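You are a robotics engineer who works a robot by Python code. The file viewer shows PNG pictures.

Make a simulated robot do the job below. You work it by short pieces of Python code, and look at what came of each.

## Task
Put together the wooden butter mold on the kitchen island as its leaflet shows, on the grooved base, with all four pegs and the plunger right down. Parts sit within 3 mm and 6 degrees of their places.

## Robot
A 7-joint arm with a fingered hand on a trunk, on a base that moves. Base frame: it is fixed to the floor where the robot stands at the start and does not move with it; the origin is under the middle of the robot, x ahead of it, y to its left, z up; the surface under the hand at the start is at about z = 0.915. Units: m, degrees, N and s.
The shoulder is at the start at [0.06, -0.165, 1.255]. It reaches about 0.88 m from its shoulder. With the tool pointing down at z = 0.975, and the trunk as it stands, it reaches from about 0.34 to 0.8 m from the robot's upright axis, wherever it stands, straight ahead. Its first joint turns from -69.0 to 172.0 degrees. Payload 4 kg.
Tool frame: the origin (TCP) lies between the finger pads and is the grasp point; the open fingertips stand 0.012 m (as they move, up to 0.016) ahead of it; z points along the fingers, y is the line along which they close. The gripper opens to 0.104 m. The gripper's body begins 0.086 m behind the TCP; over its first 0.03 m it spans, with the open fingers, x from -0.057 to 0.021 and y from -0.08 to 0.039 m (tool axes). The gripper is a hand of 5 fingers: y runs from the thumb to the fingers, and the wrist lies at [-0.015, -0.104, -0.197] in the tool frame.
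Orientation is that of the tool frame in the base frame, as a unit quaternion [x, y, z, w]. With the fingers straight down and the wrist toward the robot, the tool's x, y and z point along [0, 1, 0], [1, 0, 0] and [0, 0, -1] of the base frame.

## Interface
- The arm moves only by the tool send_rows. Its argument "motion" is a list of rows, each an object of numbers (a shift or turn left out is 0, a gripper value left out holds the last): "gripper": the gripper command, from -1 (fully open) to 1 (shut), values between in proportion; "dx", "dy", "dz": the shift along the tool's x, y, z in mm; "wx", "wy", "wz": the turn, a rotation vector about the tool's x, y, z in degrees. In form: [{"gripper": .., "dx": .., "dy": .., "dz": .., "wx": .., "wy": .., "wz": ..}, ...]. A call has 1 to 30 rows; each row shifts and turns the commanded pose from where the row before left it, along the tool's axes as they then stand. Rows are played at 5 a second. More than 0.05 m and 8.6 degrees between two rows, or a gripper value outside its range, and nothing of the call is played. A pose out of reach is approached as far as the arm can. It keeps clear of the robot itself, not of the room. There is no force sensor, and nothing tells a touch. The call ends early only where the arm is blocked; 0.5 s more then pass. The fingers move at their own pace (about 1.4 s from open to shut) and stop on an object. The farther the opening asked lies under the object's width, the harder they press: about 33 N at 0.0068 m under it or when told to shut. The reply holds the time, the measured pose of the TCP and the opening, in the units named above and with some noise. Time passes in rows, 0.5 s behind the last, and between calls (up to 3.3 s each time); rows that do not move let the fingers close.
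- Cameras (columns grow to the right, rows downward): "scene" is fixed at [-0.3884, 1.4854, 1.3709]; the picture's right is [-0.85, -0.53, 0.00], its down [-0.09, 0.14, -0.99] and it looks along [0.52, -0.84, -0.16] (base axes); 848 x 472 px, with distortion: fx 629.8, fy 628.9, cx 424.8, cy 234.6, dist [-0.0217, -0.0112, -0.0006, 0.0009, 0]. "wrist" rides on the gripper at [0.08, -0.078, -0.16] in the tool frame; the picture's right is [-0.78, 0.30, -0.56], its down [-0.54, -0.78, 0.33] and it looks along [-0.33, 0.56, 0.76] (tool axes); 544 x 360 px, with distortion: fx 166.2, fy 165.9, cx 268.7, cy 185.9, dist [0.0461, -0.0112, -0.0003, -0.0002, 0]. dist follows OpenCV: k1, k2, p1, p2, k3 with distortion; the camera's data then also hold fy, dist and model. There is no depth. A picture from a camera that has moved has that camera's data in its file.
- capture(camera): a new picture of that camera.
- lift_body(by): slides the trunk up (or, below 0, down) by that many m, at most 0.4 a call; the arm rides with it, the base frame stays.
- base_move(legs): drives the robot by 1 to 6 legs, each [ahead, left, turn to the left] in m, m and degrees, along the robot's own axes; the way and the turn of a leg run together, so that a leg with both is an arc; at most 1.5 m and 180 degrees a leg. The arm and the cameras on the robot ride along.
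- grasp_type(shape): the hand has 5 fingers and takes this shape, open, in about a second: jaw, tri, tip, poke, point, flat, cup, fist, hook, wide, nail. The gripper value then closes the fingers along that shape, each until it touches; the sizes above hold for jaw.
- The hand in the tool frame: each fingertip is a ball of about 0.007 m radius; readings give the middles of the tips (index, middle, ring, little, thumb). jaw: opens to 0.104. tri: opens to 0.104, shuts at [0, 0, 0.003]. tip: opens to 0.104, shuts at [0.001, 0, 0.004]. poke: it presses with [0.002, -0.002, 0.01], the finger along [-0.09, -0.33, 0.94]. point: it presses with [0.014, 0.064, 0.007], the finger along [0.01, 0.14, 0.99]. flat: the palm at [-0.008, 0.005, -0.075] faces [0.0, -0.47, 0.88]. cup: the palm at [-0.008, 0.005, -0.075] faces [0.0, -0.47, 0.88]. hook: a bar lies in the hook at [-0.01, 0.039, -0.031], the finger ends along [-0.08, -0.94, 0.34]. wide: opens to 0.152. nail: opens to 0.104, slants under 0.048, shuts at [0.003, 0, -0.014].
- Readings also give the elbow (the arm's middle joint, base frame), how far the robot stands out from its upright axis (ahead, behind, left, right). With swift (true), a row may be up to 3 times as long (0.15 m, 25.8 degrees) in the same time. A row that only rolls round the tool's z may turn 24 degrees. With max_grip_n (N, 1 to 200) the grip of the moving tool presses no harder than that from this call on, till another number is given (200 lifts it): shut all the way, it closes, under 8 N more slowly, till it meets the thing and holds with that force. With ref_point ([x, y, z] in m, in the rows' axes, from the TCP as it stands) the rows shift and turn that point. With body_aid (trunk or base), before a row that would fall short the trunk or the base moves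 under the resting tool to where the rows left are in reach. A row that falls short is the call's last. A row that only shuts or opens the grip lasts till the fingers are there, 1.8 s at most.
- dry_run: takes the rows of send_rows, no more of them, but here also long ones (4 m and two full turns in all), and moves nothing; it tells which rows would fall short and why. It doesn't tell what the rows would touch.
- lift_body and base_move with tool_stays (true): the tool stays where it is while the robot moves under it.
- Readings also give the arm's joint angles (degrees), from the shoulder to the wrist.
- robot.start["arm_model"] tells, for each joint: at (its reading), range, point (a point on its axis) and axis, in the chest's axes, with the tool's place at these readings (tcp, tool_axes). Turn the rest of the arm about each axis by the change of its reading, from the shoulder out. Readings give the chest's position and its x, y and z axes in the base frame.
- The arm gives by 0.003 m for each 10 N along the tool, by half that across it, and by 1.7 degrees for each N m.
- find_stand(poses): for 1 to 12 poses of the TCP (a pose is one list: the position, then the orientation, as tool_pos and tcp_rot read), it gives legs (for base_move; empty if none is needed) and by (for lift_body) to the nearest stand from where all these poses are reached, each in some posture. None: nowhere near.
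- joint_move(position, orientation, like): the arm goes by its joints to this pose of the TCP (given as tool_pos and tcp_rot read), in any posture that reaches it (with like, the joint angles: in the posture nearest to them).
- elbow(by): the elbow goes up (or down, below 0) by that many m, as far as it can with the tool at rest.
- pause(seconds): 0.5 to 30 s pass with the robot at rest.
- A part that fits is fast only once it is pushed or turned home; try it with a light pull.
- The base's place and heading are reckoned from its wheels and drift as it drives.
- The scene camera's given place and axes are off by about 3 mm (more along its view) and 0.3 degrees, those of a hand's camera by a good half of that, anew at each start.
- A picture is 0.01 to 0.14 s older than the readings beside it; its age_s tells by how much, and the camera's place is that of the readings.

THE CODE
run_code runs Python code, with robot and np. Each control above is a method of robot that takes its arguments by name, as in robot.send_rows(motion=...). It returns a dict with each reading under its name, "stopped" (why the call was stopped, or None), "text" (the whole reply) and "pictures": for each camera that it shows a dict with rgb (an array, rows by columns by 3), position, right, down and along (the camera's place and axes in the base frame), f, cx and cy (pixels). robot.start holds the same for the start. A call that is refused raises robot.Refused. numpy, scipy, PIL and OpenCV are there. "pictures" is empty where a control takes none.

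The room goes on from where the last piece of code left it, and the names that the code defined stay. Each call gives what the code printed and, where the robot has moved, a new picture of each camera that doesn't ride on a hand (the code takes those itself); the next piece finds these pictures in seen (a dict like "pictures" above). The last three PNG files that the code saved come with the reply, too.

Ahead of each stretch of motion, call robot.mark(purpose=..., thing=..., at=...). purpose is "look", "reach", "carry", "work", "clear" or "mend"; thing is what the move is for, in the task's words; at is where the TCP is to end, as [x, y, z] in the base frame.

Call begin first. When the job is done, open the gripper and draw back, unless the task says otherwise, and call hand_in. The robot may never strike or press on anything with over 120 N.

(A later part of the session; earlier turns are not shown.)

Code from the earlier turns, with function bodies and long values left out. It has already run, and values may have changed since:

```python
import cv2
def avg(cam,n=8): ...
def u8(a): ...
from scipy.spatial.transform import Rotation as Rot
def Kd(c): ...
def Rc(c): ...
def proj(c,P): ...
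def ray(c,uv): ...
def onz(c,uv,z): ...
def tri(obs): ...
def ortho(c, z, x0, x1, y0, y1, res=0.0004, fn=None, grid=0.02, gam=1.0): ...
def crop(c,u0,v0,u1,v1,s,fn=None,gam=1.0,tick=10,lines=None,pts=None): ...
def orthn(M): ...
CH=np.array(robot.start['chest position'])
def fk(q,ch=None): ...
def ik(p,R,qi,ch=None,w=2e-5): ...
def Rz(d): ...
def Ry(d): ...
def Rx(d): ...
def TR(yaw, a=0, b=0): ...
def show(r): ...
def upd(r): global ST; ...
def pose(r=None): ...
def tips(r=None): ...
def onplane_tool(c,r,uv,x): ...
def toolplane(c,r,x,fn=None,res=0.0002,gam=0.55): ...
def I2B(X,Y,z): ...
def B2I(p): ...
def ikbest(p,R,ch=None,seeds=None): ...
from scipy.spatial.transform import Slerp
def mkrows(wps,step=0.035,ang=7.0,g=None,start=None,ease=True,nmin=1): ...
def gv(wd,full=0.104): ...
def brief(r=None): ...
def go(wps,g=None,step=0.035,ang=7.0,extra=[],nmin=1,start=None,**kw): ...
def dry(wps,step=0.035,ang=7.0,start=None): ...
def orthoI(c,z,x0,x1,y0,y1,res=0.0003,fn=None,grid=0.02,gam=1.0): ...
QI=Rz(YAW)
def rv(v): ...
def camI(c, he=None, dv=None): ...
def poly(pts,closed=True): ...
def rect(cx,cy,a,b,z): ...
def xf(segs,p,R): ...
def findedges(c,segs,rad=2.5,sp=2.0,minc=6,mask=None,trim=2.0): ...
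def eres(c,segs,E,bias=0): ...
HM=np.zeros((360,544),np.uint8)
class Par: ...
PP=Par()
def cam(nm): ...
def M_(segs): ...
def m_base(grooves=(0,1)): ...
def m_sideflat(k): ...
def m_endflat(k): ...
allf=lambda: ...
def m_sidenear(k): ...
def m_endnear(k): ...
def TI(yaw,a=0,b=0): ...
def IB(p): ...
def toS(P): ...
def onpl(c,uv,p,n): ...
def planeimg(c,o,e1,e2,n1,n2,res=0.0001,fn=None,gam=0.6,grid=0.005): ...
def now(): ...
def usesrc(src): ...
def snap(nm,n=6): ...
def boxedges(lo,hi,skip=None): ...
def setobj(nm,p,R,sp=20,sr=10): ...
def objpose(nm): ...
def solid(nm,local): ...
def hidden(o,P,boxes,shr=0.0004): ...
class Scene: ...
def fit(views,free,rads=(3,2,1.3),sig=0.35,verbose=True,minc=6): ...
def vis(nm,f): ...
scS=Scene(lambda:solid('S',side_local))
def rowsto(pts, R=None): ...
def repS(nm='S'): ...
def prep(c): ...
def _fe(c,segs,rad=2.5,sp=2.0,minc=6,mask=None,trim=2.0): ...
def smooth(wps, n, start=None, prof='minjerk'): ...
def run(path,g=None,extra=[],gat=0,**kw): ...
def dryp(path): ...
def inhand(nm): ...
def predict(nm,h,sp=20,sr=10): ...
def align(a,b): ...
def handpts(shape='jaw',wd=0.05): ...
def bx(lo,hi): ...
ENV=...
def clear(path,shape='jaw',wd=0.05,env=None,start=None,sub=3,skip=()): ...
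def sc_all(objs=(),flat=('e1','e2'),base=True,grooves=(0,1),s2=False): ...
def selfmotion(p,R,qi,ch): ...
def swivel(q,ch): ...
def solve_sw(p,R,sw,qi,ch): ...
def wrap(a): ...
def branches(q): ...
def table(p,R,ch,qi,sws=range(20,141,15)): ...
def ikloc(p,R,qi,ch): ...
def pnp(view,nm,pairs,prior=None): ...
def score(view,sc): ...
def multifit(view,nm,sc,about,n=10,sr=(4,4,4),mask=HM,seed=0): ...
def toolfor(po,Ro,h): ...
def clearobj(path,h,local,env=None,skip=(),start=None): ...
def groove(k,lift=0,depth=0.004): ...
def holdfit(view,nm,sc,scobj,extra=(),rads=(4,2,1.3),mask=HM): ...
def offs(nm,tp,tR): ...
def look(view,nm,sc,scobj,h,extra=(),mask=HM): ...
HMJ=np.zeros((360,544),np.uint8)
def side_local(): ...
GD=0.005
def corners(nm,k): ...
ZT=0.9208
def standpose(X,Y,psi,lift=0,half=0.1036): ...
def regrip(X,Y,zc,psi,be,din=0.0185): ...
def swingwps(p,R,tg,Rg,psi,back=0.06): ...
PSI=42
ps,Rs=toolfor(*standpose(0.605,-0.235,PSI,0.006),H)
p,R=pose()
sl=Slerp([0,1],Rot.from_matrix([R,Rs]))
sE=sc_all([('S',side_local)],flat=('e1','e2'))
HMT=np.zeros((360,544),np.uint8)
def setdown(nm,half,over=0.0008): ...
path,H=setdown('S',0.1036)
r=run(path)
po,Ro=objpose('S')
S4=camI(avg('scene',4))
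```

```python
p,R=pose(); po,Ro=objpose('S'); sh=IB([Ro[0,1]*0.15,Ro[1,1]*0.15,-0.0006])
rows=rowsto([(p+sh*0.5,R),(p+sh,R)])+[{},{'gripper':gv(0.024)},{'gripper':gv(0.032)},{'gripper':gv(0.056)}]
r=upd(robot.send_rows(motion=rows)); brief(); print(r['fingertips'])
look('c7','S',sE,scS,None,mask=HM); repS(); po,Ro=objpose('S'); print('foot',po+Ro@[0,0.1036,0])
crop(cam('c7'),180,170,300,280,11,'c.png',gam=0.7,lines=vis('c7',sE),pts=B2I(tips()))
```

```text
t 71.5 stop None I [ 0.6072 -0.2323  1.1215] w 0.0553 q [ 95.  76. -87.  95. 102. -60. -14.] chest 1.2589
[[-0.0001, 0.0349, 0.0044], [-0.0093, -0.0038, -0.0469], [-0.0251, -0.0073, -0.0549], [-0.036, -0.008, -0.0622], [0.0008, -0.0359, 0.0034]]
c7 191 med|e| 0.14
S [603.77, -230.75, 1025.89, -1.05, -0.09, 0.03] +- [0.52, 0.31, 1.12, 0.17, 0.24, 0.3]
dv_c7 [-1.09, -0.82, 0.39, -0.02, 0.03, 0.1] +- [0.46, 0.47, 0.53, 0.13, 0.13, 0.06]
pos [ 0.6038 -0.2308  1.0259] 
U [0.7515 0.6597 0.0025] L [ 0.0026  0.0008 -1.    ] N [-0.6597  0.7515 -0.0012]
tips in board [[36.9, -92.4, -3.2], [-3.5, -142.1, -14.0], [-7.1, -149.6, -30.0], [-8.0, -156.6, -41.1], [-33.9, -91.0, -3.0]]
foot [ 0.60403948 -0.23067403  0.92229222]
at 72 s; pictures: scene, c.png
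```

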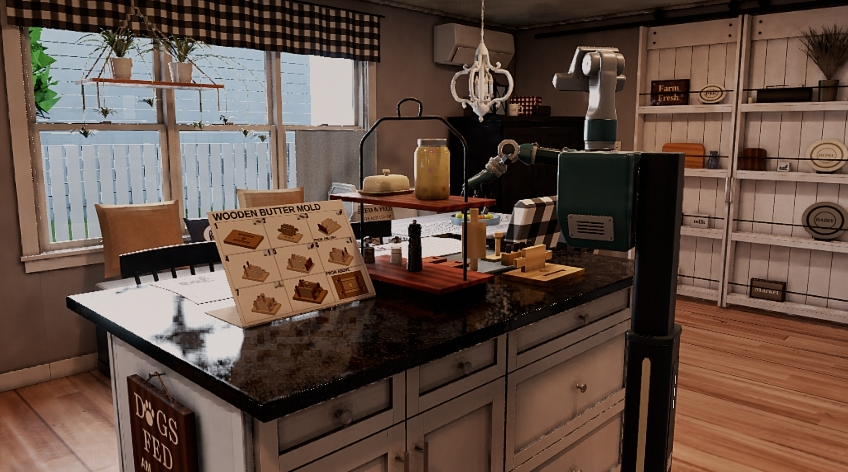

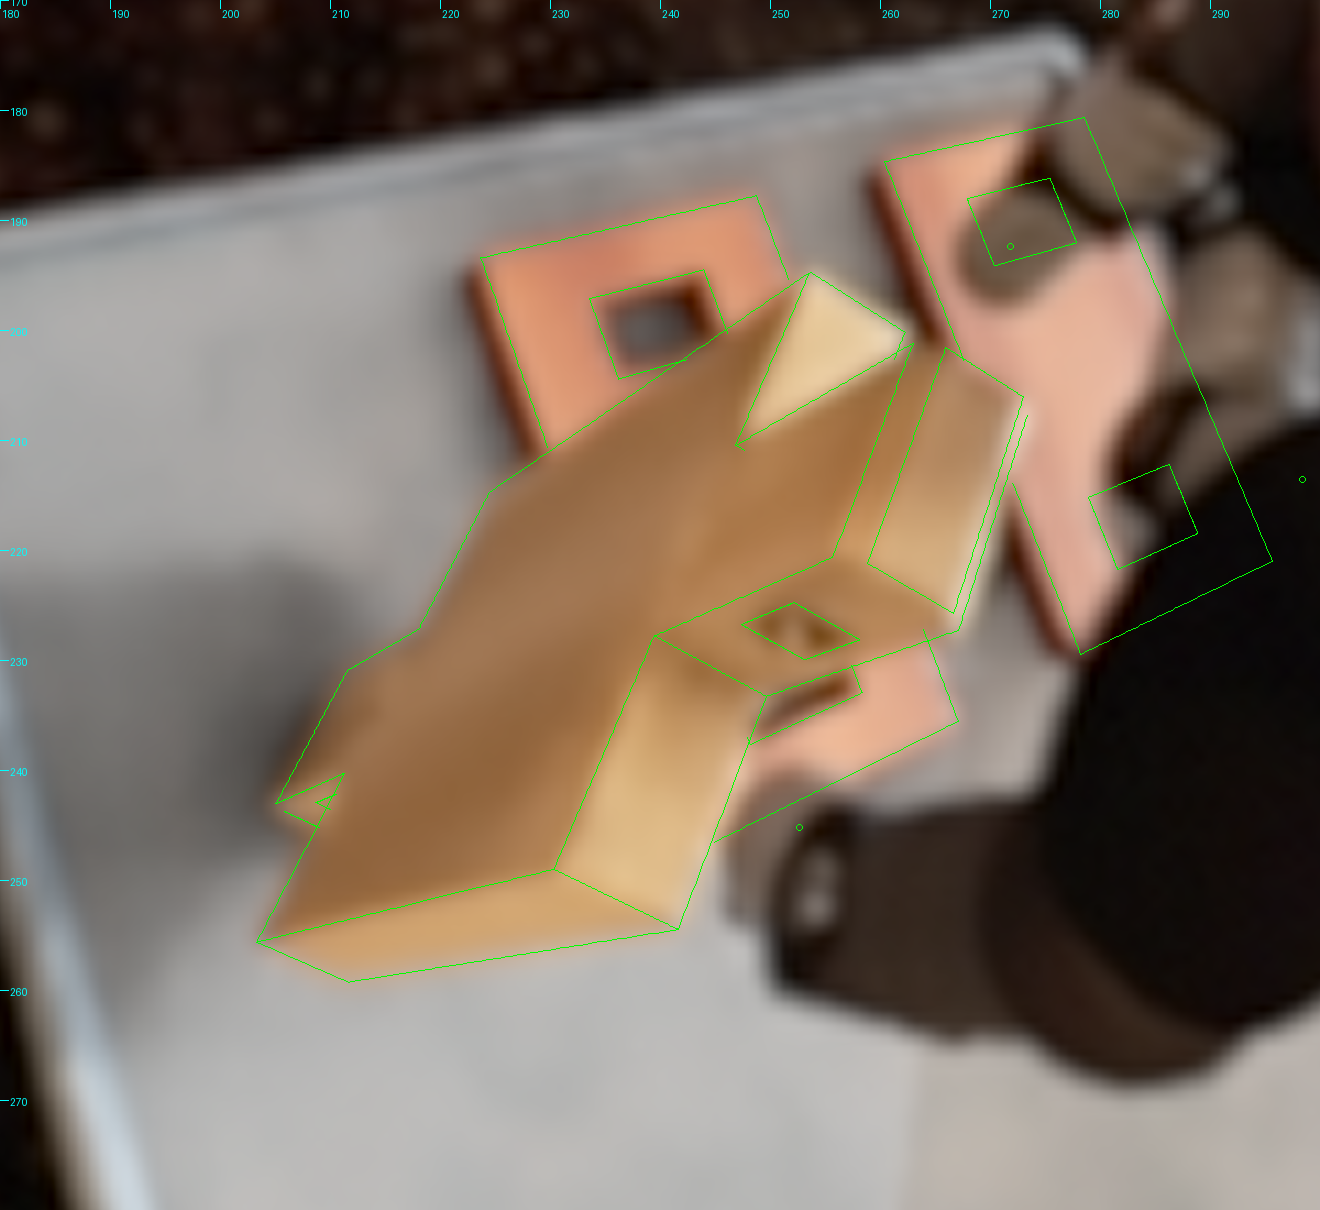

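```python
po,Ro=objpose('S'); psi=np.degrees(np.arctan2(Ro[1,0],Ro[0,0]))
setobj('S',np.array([po[0]+0.0004,po[1],ZT+0.1036]),Rz(psi)@Rx(-90),3,0.1); PP.sig['S'][:]=[3,3,0.5,0.1,0.1,3]; po,Ro=objpose('S')
ENV['S']=solid('S',side_local)[1]; BETA=30
tg,Rg=regrip(po[0],po[1],po[2],psi,BETA)
p,R=pose(); wps=swingwps(p,R,tg,Rg,psi); path=smooth(wps,19)
clear(path,'tip',0.056); dryp(path+smooth([(tg,Rg)],4,start=wps[-1]))
clear([wps[-1]],'jaw',0.104,start=wps[-1]); clear([(tg,Rg)],'jaw',0.04,start=wps[-1])
```

```text
pegs 54@18; SA 55@18; S 11@0[0.0, -0.034, -0.01]
every row is in reach

pegs 35@0; SA 56@0; S 50@0
rack 57@0; pegs 45@0; SA 30@0; S 7@0[0.0, -0.026, -0.03]
at 72 s; pictures: scene
```

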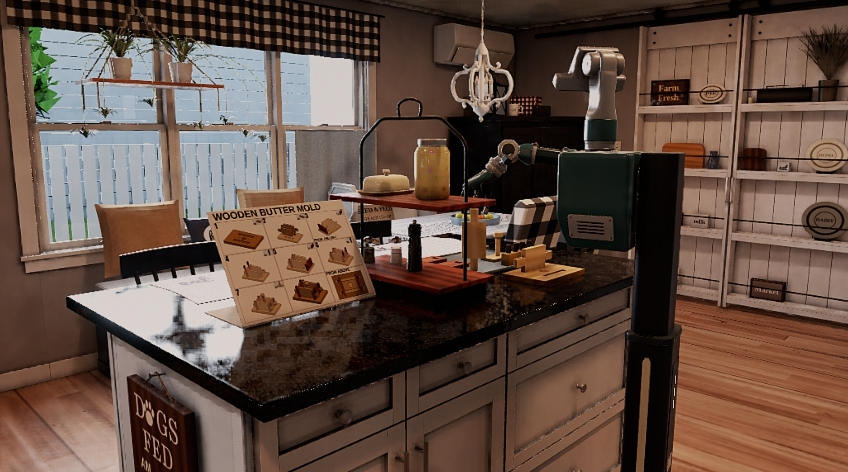

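```python
robot.mark(purpose='reach',thing='second side, by its top edge',at=tg.tolist())
r=run(path); print(r['elbow'])
r=upd(robot.grasp_type(shape='jaw')); brief()
snap('d1'); PP.add('dv_d1',[0]*6,[1,1,1,.15,.15,.15])
sF=sc_all([('S',side_local),('SA',side_local)])
fit({'d1':(sF,HM),'c7':(sE,HM)},['S','dv_d1','dv_c7'],rads=(2,1.3),verbose=2); repS()
po,Ro=objpose('S'); psi=np.degrees(np.arctan2(Ro[1,0],Ro[0,0])); tg,Rg=regrip(po[0],po[1],po[2],psi,BETA)
path=smooth([(tg-Rg[:,2]*0.025,Rg),(tg,Rg)],6); dryp(path)
crop(cam('d1'),100,100,400,360,5,'c.png',gam=0.8,lines=vis('d1',sF),pts=B2I(tips()),tick=20)
```

```text
t 75.7 stop None I [ 0.5513 -0.2776  1.0626] w 0.0554 q [ 117.  106. -135.  129.    8.  -38.  147.] chest 1.2585
  rows 19 err mm [ 0.1 -0.4 -0.8] deg [-0.15 -0.13 -0.  ]
[-0.0055, -0.4966, 1.2122]
t 76.6 stop None I [ 0.5511 -0.2777  1.0624] w 0.0974 q [ 117.  106. -135.  129.    8.  -38.  146.] chest 1.2585
d1 281 med|e| 0.14
c7 191 med|e| 0.12
S [604.47, -230.34, 1024.61, -0.04, -0.04, 0.11] +- [0.34, 0.19, 0.34, 0.07, 0.09, 0.16]
dv_d1 [-0.73, -1.3, 0.68, 0.07, -0.05, 0.03] +- [0.12, 0.18, 0.34, 0.08, 0.08, 0.05]
dv_c7 [-0.35, -0.42, -0.56, -0.11, 0.02, 0.16] +- [0.36, 0.27, 0.39, 0.08, 0.09, 0.06]
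pos [ 0.6045 -0.2303  1.0246] 
U [0.7503 0.6611 0.0001] L [ 0.0007 -0.0006 -1.    ] N [-0.6611  0.7503 -0.0009]
tips in board [[-65.9, -42.4, -58.2], [-73.0, -26.9, -56.9], [-83.9, -11.5, -52.0], [-105.5, -5.8, -46.2], [-69.9, -36.1, 58.9]]
every row is in reach
at 77 s; pictures: scene, c.png
```

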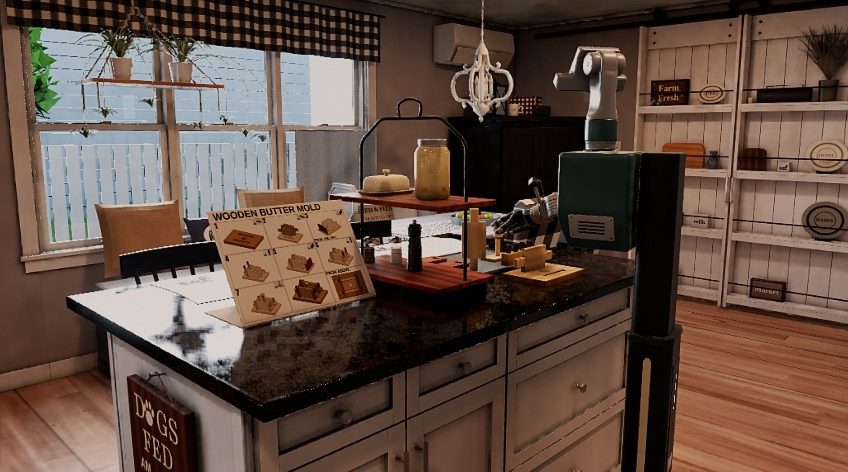

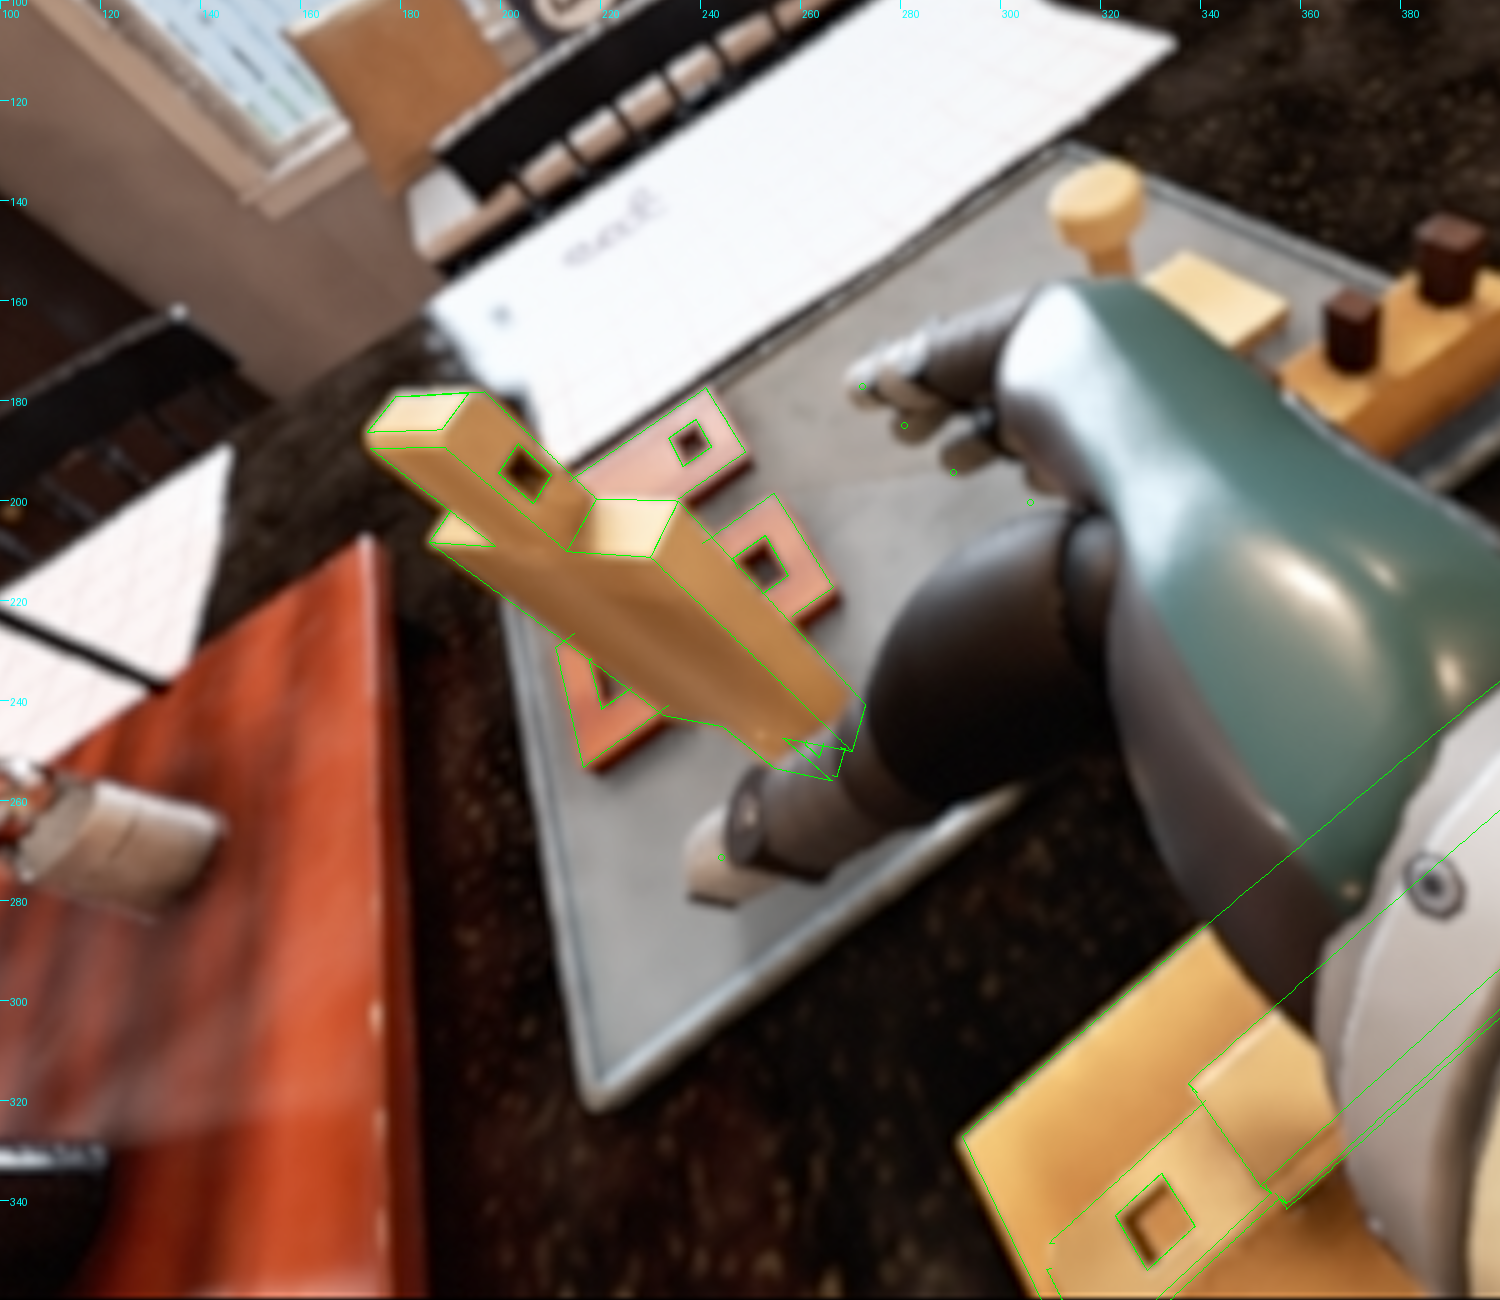

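```python
r=run(path,g=gv(0.04)); repS()
po,Ro=objpose('S'); tb=(B2I(tips())-po)@Ro; off=0.5*(tb[4,2]+tb[:2,2].mean())*1000; print('off',off)
r=upd(robot.send_rows(motion=[{'gripper':gv(0.010),'dy':float(np.clip(off,-3,3))},{},{},{}],max_grip_n=30)); brief(); print(r['fingertips'])
snap('d2'); setobj('S',*objpose('S'),4,8); multifit('d2','S',scS,B2I(pose()[0]),n=8,sr=(4,4,2),mask=HMJ); repS()
crop(cam('d2'),160,130,310,290,8,'c.png',gam=0.8,lines=vis('d2',scS),pts=B2I(tips()),tick=20)
```

```text
t 78.5 stop None I [ 0.5893 -0.2437  1.0279] w 0.0399 q [ 109.   88. -138.  123.   -6.  -44.  171.] chest 1.2565
  rows 6 err mm [-1.3 -1.1 -0.7] deg [-0.08  0.08 -0.16]
pos [ 0.6045 -0.2303  1.0246] 
U [0.7503 0.6611 0.0001] L [ 0.0007 -0.0006 -1.    ] N [-0.6611  0.7503 -0.0009]
tips in board [[-13.3, -6.1, -27.1], [-23.0, 8.4, -28.0], [-33.0, 21.4, -28.0], [-52.2, 29.0, -29.8], [-18.0, -1.8, 28.3]]
off 0.3975709469009776
t 80.4 stop None I [ 0.5897 -0.2437  1.0284] w 0.01 q [ 109.   88. -138.  123.   -6.  -43.  171.] chest 1.2566
[[0.0063, 0.0127, 0.0049], [-0.0113, 0.0116, 0.0043], [-0.0286, 0.0111, 0.0], [-0.0424, 0.0096, -0.0108], [0.0013, -0.0134, 0.0034]]
d2 177 med|e| 0.16
S [605.27, -230.13, 1024.66, 0.0, -0.0, 0.01] +- [0.39, 0.12, 0.21, 0.09, 0.17, 0.2]
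score 105.91268530200672
pos [ 0.6053 -0.2301  1.0247] 
U [ 0.7801  0.6252 -0.023 ] L [-0.0743  0.056  -0.9957] N [-0.6212  0.7784  0.0901]
tips in board [[-12.8, -7.6, -12.6], [-21.9, 7.6, -13.2], [-34.0, 20.6, -14.4], [-50.2, 27.5, -14.3], [-17.7, -1.6, 12.9]]
at 80 s; pictures: scene, c.png
```

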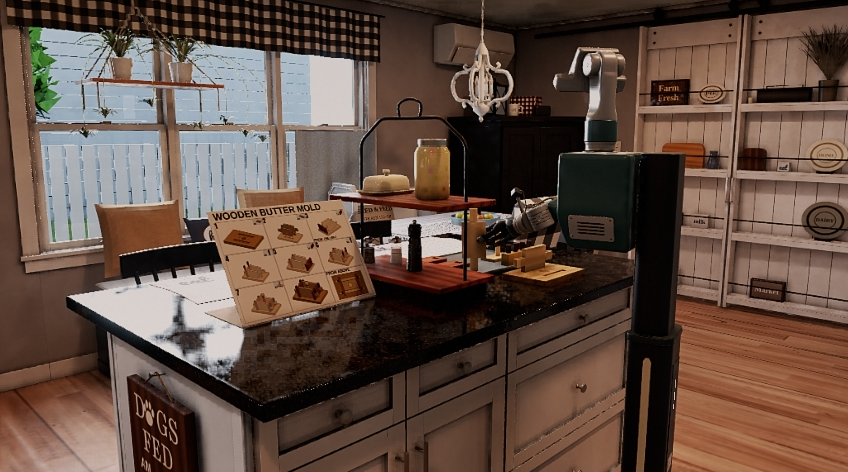

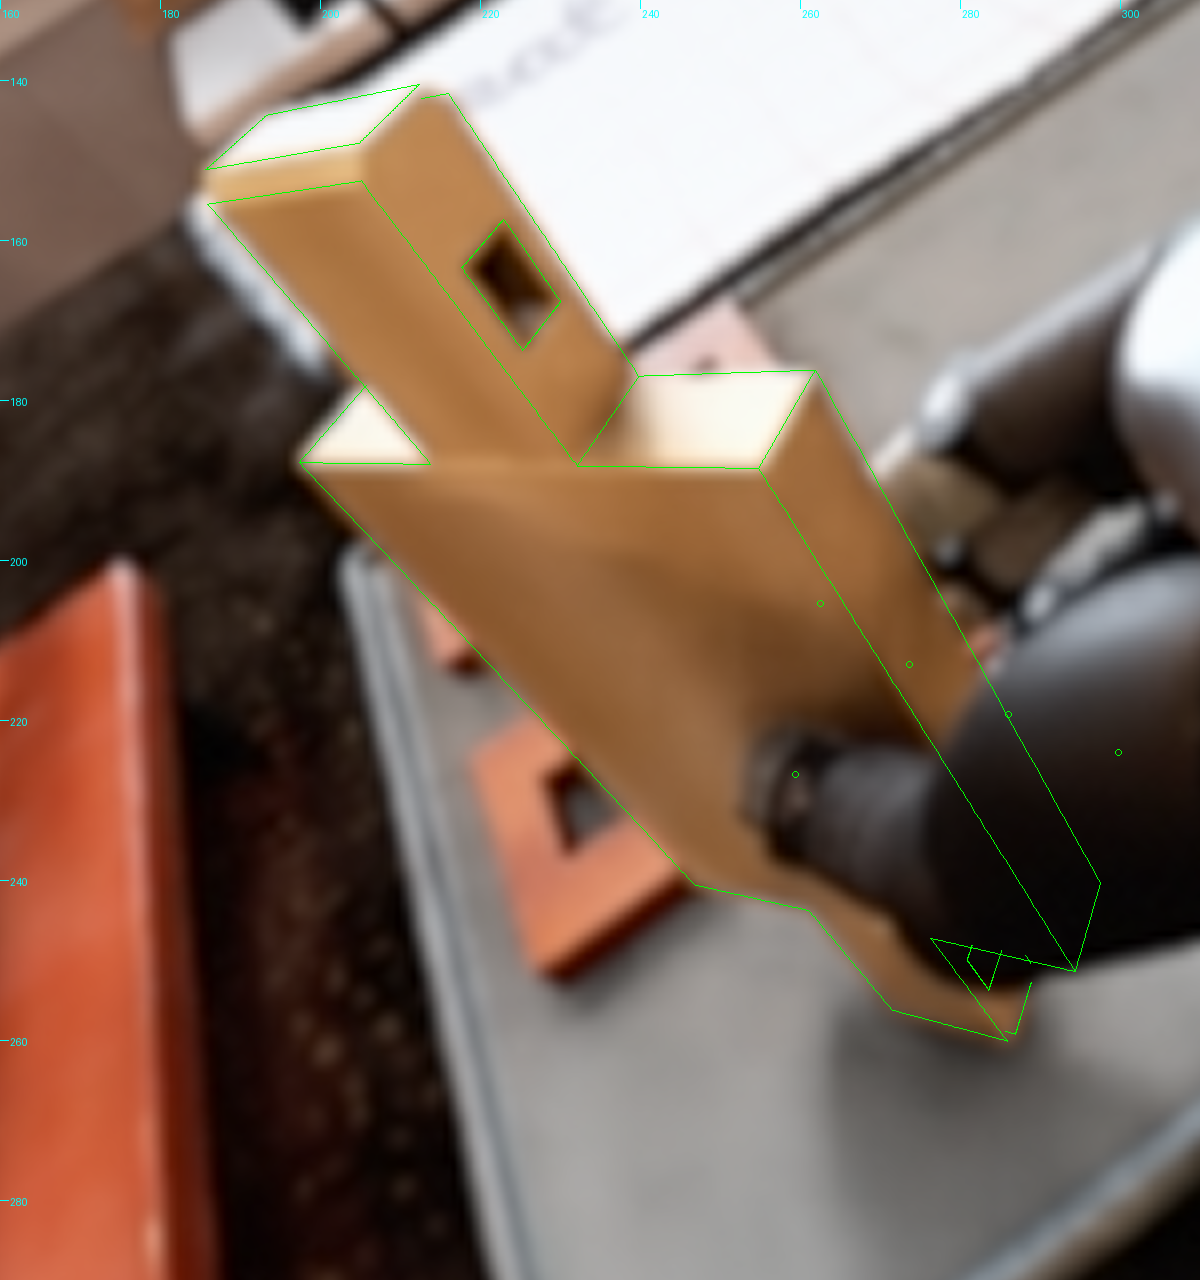

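```python
H=inhand('S'); del ENV['S']
pt,Rt=toolfor(*groove(0,0.0,GD),H); print(B2I(pt))
qs=np.array([96,100,-113,136,35,-68,46.])
for dz in [0.06,0.08,0.1,0.12,0.15]:
    for lift in (0,0.06):
        q,e,m=ikloc(pt+[0,0,lift],Rt,qs,CH+[0,0,dz]); print(dz,lift,q.round(0),round(e,4),round(m),B2I(fk(q,CH+[0,0,dz])[2][5]).round(3))
```

```text
[ 0.36249266 -0.33538163  0.98836395]
0.06 0 [  82.  103. -122.  143.   11.  -70.   60.] 0.0 1 [ 0.26  -0.262  1.173]
0.06 0.06 [ 125.  119. -137.  144.   31.  -81.   28.] 0.0195 0 [ 0.282 -0.276  1.235]
0.08 0 [  78.  100. -122.  141.    7.  -69.   65.] 0.0 3 [ 0.26  -0.262  1.173]
0.08 0.06 [ 118.  116. -138.  144.   24.  -76.   35.] 0.0132 0 [ 0.274 -0.271  1.232]
0.1 0 [  73.   97. -122.  138.    3.  -69.   70.] 0.0 6 [ 0.26  -0.262  1.173]
0.1 0.06 [ 101.  109. -132.  144.   17.  -72.   48.] 0.0051 0 [ 0.265 -0.265  1.232]
0.12 0 [  69.   94. -122.  136.    0.  -68.   74.] 0.0 8 [ 0.26  -0.262  1.173]
0.12 0.06 [  82.  103. -122.  143.   11.  -70.   60.] 0.0 1 [ 0.26  -0.262  1.233]
0.15 0 [  64.   89. -122.  131.   -3.  -68.   80.] 0.0 13 [ 0.26  -0.262  1.173]
0.15 0.06 [  75.   98. -122.  140.    5.  -69.   68.] 0.0 4 [ 0.26  -0.262  1.233]
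at 80 s; pictures: none, as the robot has not moved
```

```python
robot.mark(purpose='carry',thing='second side into the near groove',at=pt.tolist())
r=upd(robot.lift_body(by=0.15)); brief(); print(r['trunk travel left (down, up)'],r['fingertips'])
CH=np.array(r['chest position'])
snap('d3'); predict('S',H,4,8); multifit('d3','S',scS,B2I(pose()[0]),n=4,sr=(3,3,3),mask=HMJ); repS()
H=inhand('S'); ph,Rh=toolfor(*groove(0,0.024,GD),H)
p,R=pose(); sl=Slerp([0,1],Rot.from_matrix([R,Rh]))
wps=[(IB([0.50,-0.31,1.14]),sl(0.55).as_matrix()),(IB([0.42,-0.365,1.11]),sl(0.95).as_matrix()),(IB([0.372,-0.365,1.08]),Rh),(ph,Rh)]
path=smooth(wps,20); clear(path,'jaw',0.016); clearobj(path,H,side_local); dryp(path+[(ph-[0,0,0.025],Rh)])
```

```text
t 82.8 stop None I [ 0.5918 -0.2438  1.1789] w 0.0122 q [ 108.   89. -136.  123.   -5.  -43.  170.] chest 1.4055
[-0.902, 0.008] [[0.0046, 0.0129, 0.0044], [-0.0115, 0.0119, 0.0027], [-0.0286, 0.0111, 0.0], [-0.0424, 0.0096, -0.0108], [0.0003, -0.0138, 0.0022]]
d3 157 med|e| 0.19
S [604.43, -231.69, 1169.26, -0.01, 0.28, -0.18] +- [0.45, 0.14, 0.31, 0.1, 0.19, 0.2]
score 101.9188622557792
pos [ 0.6044 -0.2317  1.1693] 
U [ 0.7346  0.6417 -0.2202] L [-0.2354 -0.0634 -0.9698] N [-0.6363  0.7643  0.1045]
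tips in board [[-13.5, -10.1, -12.7], [-20.0, 4.8, -13.3], [-27.7, 20.3, -14.2], [-42.1, 30.4, -13.9], [-17.0, -3.8, 13.4]]
SA 45@19
obj: counter 38@19; base 18@19; SA 42@14
every row is in reach
at 83 s; pictures: scene
```

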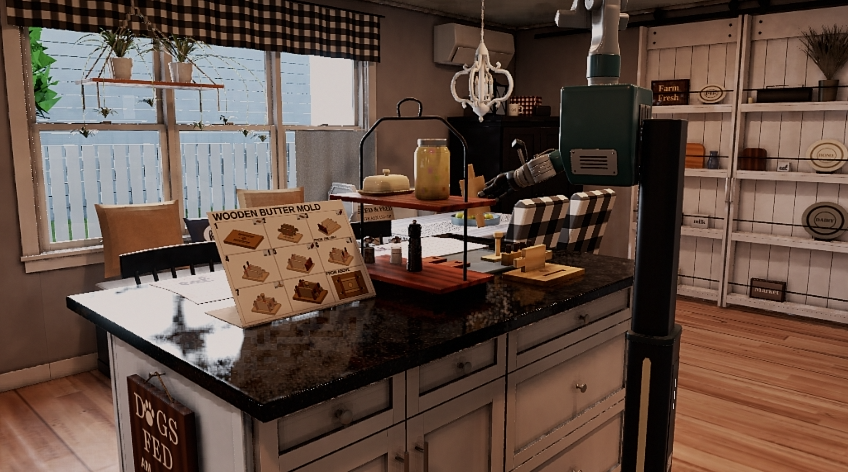

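```python
r=run(path); print(r['fingertips'])
sG=sc_all([('S',side_local),('SA',side_local)],flat=())
def scS2f():
    e,b=solid('S',side_local); return e,b
snap('d4'); predict('S',H,4,8); PP.add('dv_d4',[0]*6,[1,1,1,.15,.15,.15])
multifit('d4','S',scS,B2I(pose()[0]),n=8,sr=(3,3,5),mask=HMJ)
fit({'d4':(sG,HMJ)},['S','dv_d4'],rads=(2,1.3),verbose=2); offs('S',*groove(0,0,GD)); repS(); corners('S',0)
crop(cam('d4'),60,80,340,360,5,'c.png',gam=0.8,lines=vis('d4',sG),pts=B2I(tips()),tick=20)
```

```text
t 87.3 stop None I [ 0.3604 -0.3326  1.0103] w 0.0106 q [  76.  101. -129.  134.   -1.  -52.   77.] chest 1.4098
  rows 20 err mm [-1.8  0.5 -0.5] deg [ 0.24  0.22 -0.31]
[[0.0052, 0.013, 0.0053], [-0.0111, 0.0123, 0.0038], [-0.0272, 0.0108, -0.0002], [-0.0433, 0.0088, -0.0119], [0.0007, -0.0144, 0.0033]]
d4 157 med|e| 0.11
S [359.45, -335.94, 989.98, -0.11, -0.04, -0.1] +- [0.25, 0.24, 0.44, 0.16, 0.2, 0.11]
score 103.07216660451073
d4 314 med|e| 0.09
S [360.12, -336.92, 989.97, -0.18, -0.04, -0.09] +- [0.3, 0.28, 0.49, 0.19, 0.24, 0.13]
dv_d4 [0.5, -1.07, -0.06, -0.07, 0.02, -0.01] +- [0.19, 0.18, 0.21, 0.11, 0.13, 0.07]
offset mm [-1.82  1.79 22.34] rot deg [ 2.16  1.17 -0.94]
pos [ 0.3601 -0.3369  0.99  ] 
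U [-0.0201  0.0378 -0.9991] L [-0.022  -0.9991 -0.0373] N [-0.9996  0.0212  0.0209]
tips in board [[-13.5, -9.7, -12.3], [-20.4, 5.1, -13.3], [-29.5, 19.1, -13.4], [-45.8, 30.6, -12.6], [-16.7, -2.9, 14.5]]
left bottom end (mm from nominal at rim) [-1.64  3.22 19.6 ]
right bottom end (mm from nominal at rim) [-3.64  3.32 15.15]
at 87 s; pictures: scene, c.png
```

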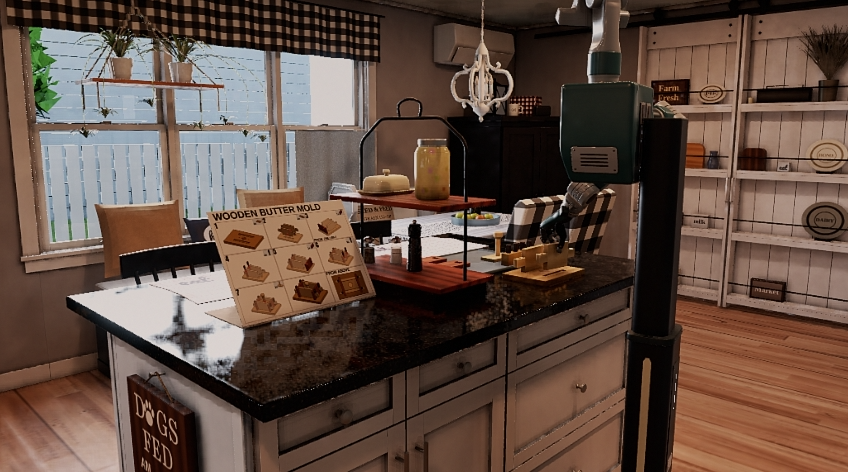

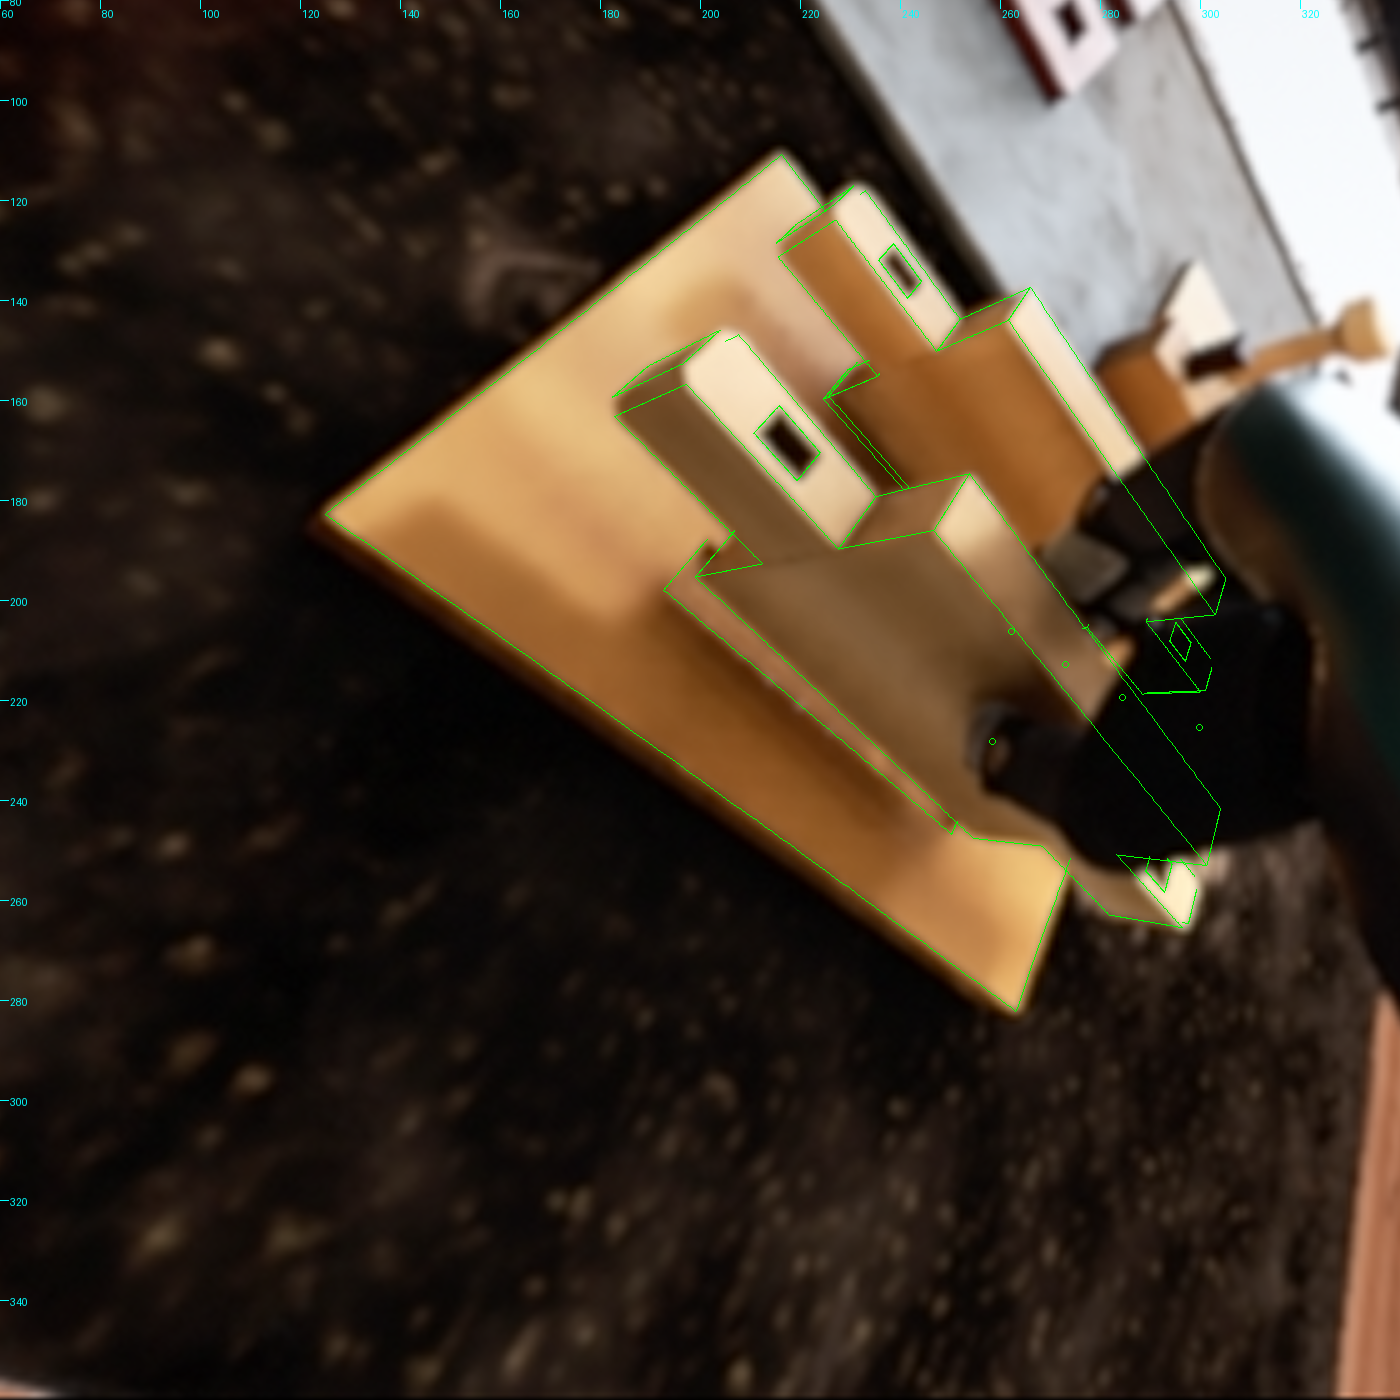

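```python
H=inhand('S')
def groovetilt(k,lift,tilt,dy=0,dx=0):
    po,Ro=groove(k,lift,GD); b=po+Ro@[0.0397,0,0]; D=Rx(-tilt)
    return b+D@(po-b)+[dx,dy,0],D@Ro
pt,Rt=toolfor(*groovetilt(0,0.0085,1.5,-0.001),H)
path=smooth([(pt,Rt)],4); r=run(path); print(r['fingertips'])
look('d5','S',sG,scS,H,mask=HMJ); offs('S',*groove(0,0,GD)); corners('S',0)
crop(cam('d5'),160,130,320,290,9,'c.png',gam=0.7,lines=vis('d5',sG),pts=B2I(tips()),tick=20)
```

```text
t 88.6 stop None I [ 0.3596 -0.3321  0.9981] w 0.011 q [  72.   96. -130.  132.   -8.  -57.   82.] chest 1.4098
  rows 4 err mm [-2.1  1.   2. ] deg [-0.3  -0.19  0.33]
[[0.0056, 0.0116, 0.0049], [-0.0109, 0.0118, 0.003], [-0.0283, 0.0096, 0.0006], [-0.0433, 0.0088, -0.0119], [0.0003, -0.0166, 0.0031]]
d5 286 med|e| 0.12
S [360.56, -337.98, 976.01, 3.34, -1.44, 2.54] +- [0.28, 0.24, 0.45, 0.21, 0.27, 0.13]
dv_d5 [1.34, -1.21, -0.45, -0.04, -0.01, -0.1] +- [0.17, 0.15, 0.21, 0.1, 0.13, 0.07]
offset mm [-1.38  0.72  8.38] rot deg [ 1.54 -1.67  2.84]
left bottom end (mm from nominal at rim) [-3.23  1.72  4.98]
right bottom end (mm from nominal at rim) [2.71 1.91 1.84]
at 89 s; pictures: scene, c.png
```

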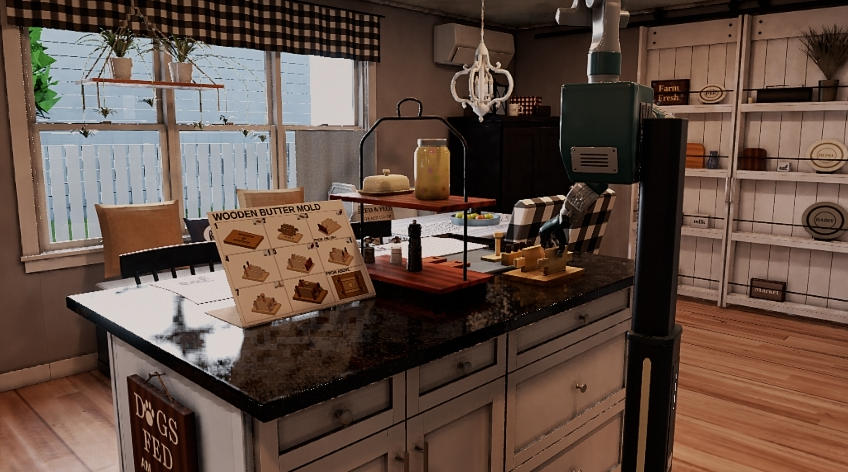

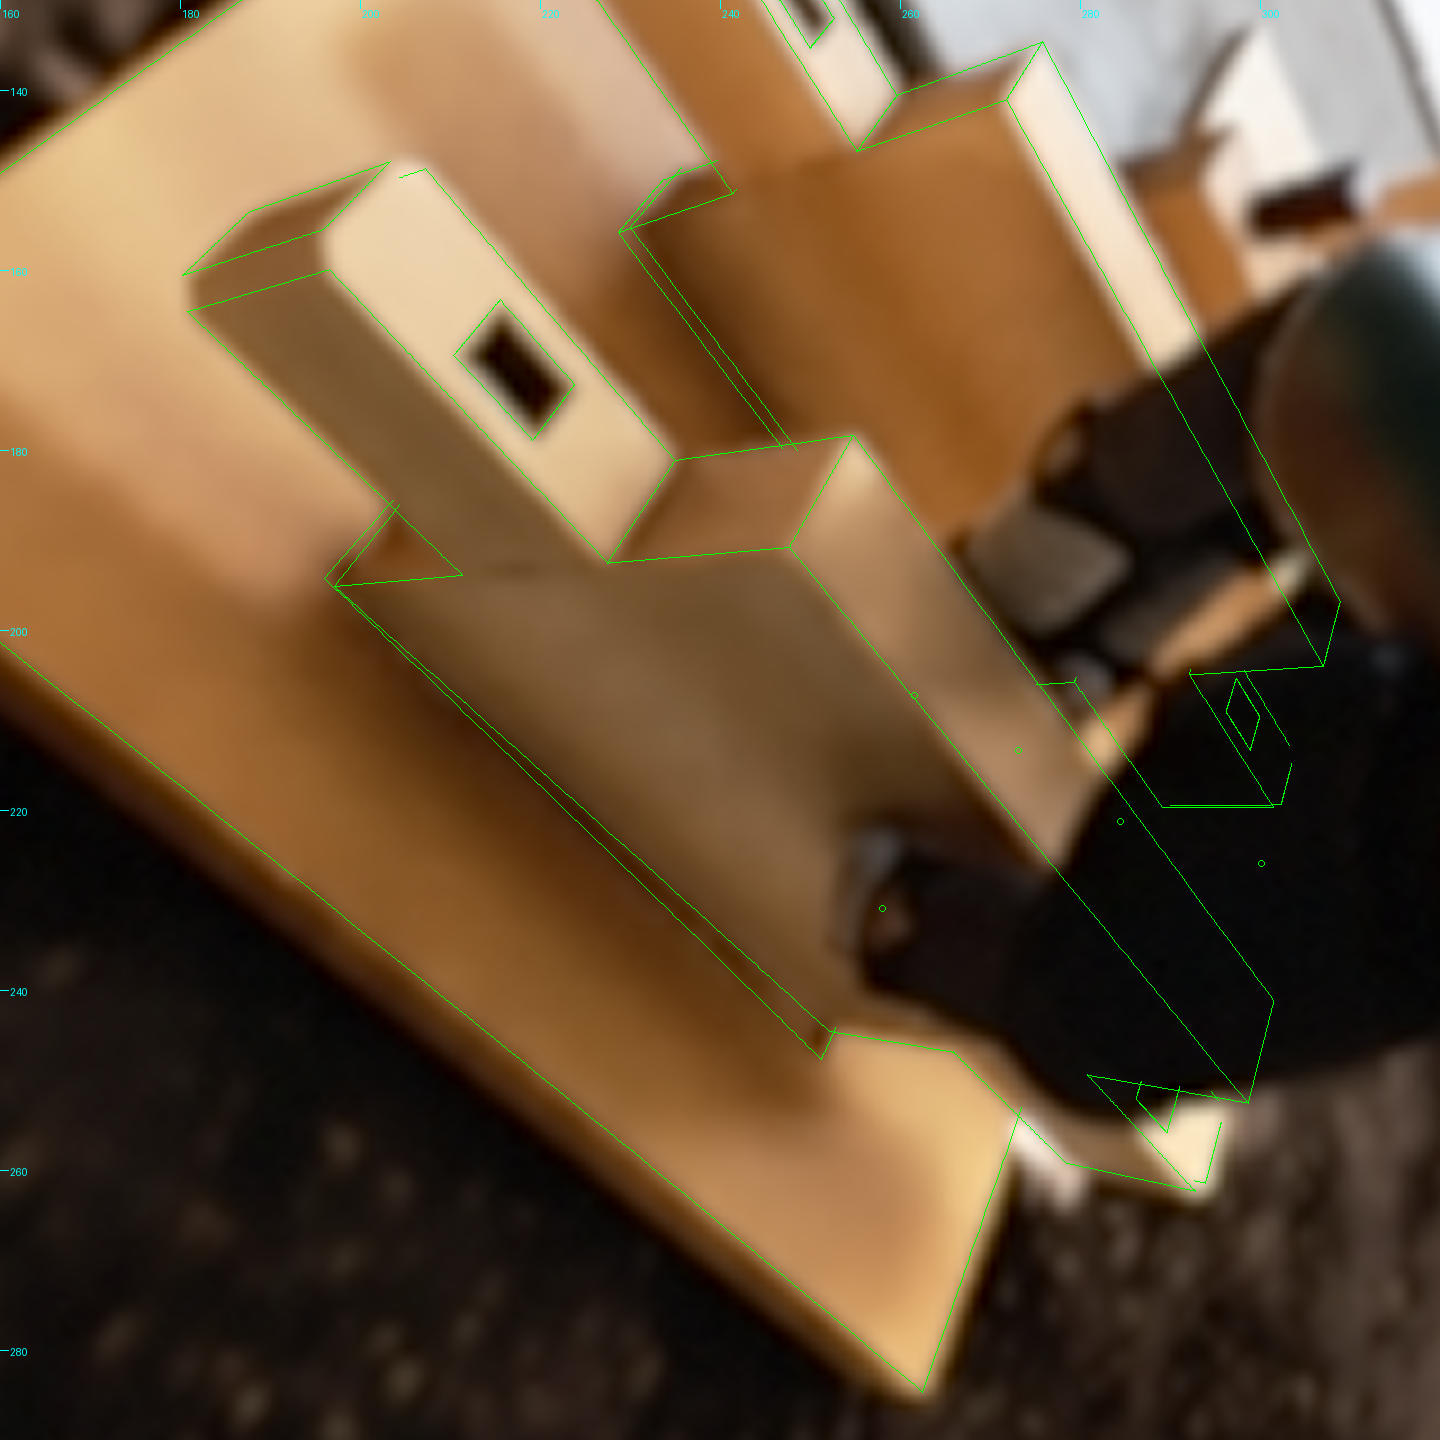

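```python
look('d6','S',sG,scS,None,mask=HMJ); corners('S',0)
H=inhand('S'); pt,Rt=toolfor(*groovetilt(0,0.0078,1.0,-0.0005),H)
path=smooth([(pt,Rt)],3); r=run(path); print(r['fingertips'])
look('d7','S',sG,scS,H,mask=HMJ); offs('S',*groove(0,0,GD)); corners('S',0)
crop(cam('d7'),160,130,320,290,9,'c.png',gam=0.7,lines=vis('d7',sG),pts=B2I(tips()),tick=20)
```

```text
d6 286 med|e| 0.12
S [360.58, -337.98, 975.98, 0.01, -0.02, -0.01] +- [0.28, 0.24, 0.45, 0.21, 0.27, 0.14]
dv_d6 [1.34, -1.21, -0.46, -0.04, -0.0, -0.11] +- [0.17, 0.15, 0.21, 0.1, 0.13, 0.07]
left bottom end (mm from nominal at rim) [-3.19  1.73  4.95]
right bottom end (mm from nominal at rim) [2.73 1.91 1.81]
t 89.7 stop None I [ 0.3637 -0.3323  0.9968] w 0.0089 q [  73.   92. -129.  132.   -3.  -63.   82.] chest 1.4098
  rows 3 err mm [ 1.8 -0.7 -0.5] deg [ 0.15 -0.26 -0.14]
[[0.0054, 0.0117, 0.0048], [-0.0105, 0.0121, 0.0036], [-0.026, 0.0102, 0.0012], [-0.042, 0.0079, -0.0115], [0.0006, -0.0155, 0.0031]]
d7 294 med|e| 0.12
S [362.66, -339.25, 975.34, -0.67, 1.52, -1.64] +- [0.26, 0.26, 0.43, 0.18, 0.27, 0.12]
dv_d7 [1.03, -0.82, 0.33, -0.09, 0.06, -0.05] +- [0.16, 0.14, 0.19, 0.1, 0.13, 0.07]
offset mm [ 0.72 -0.54  7.72] rot deg [-1.52  1.27 -1.76]
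left bottom end (mm from nominal at rim) [ 1.64 -1.63  1.13]
right bottom end (mm from nominal at rim) [-1.99 -1.53  4.35]
at 90 s; pictures: scene, c.png
```

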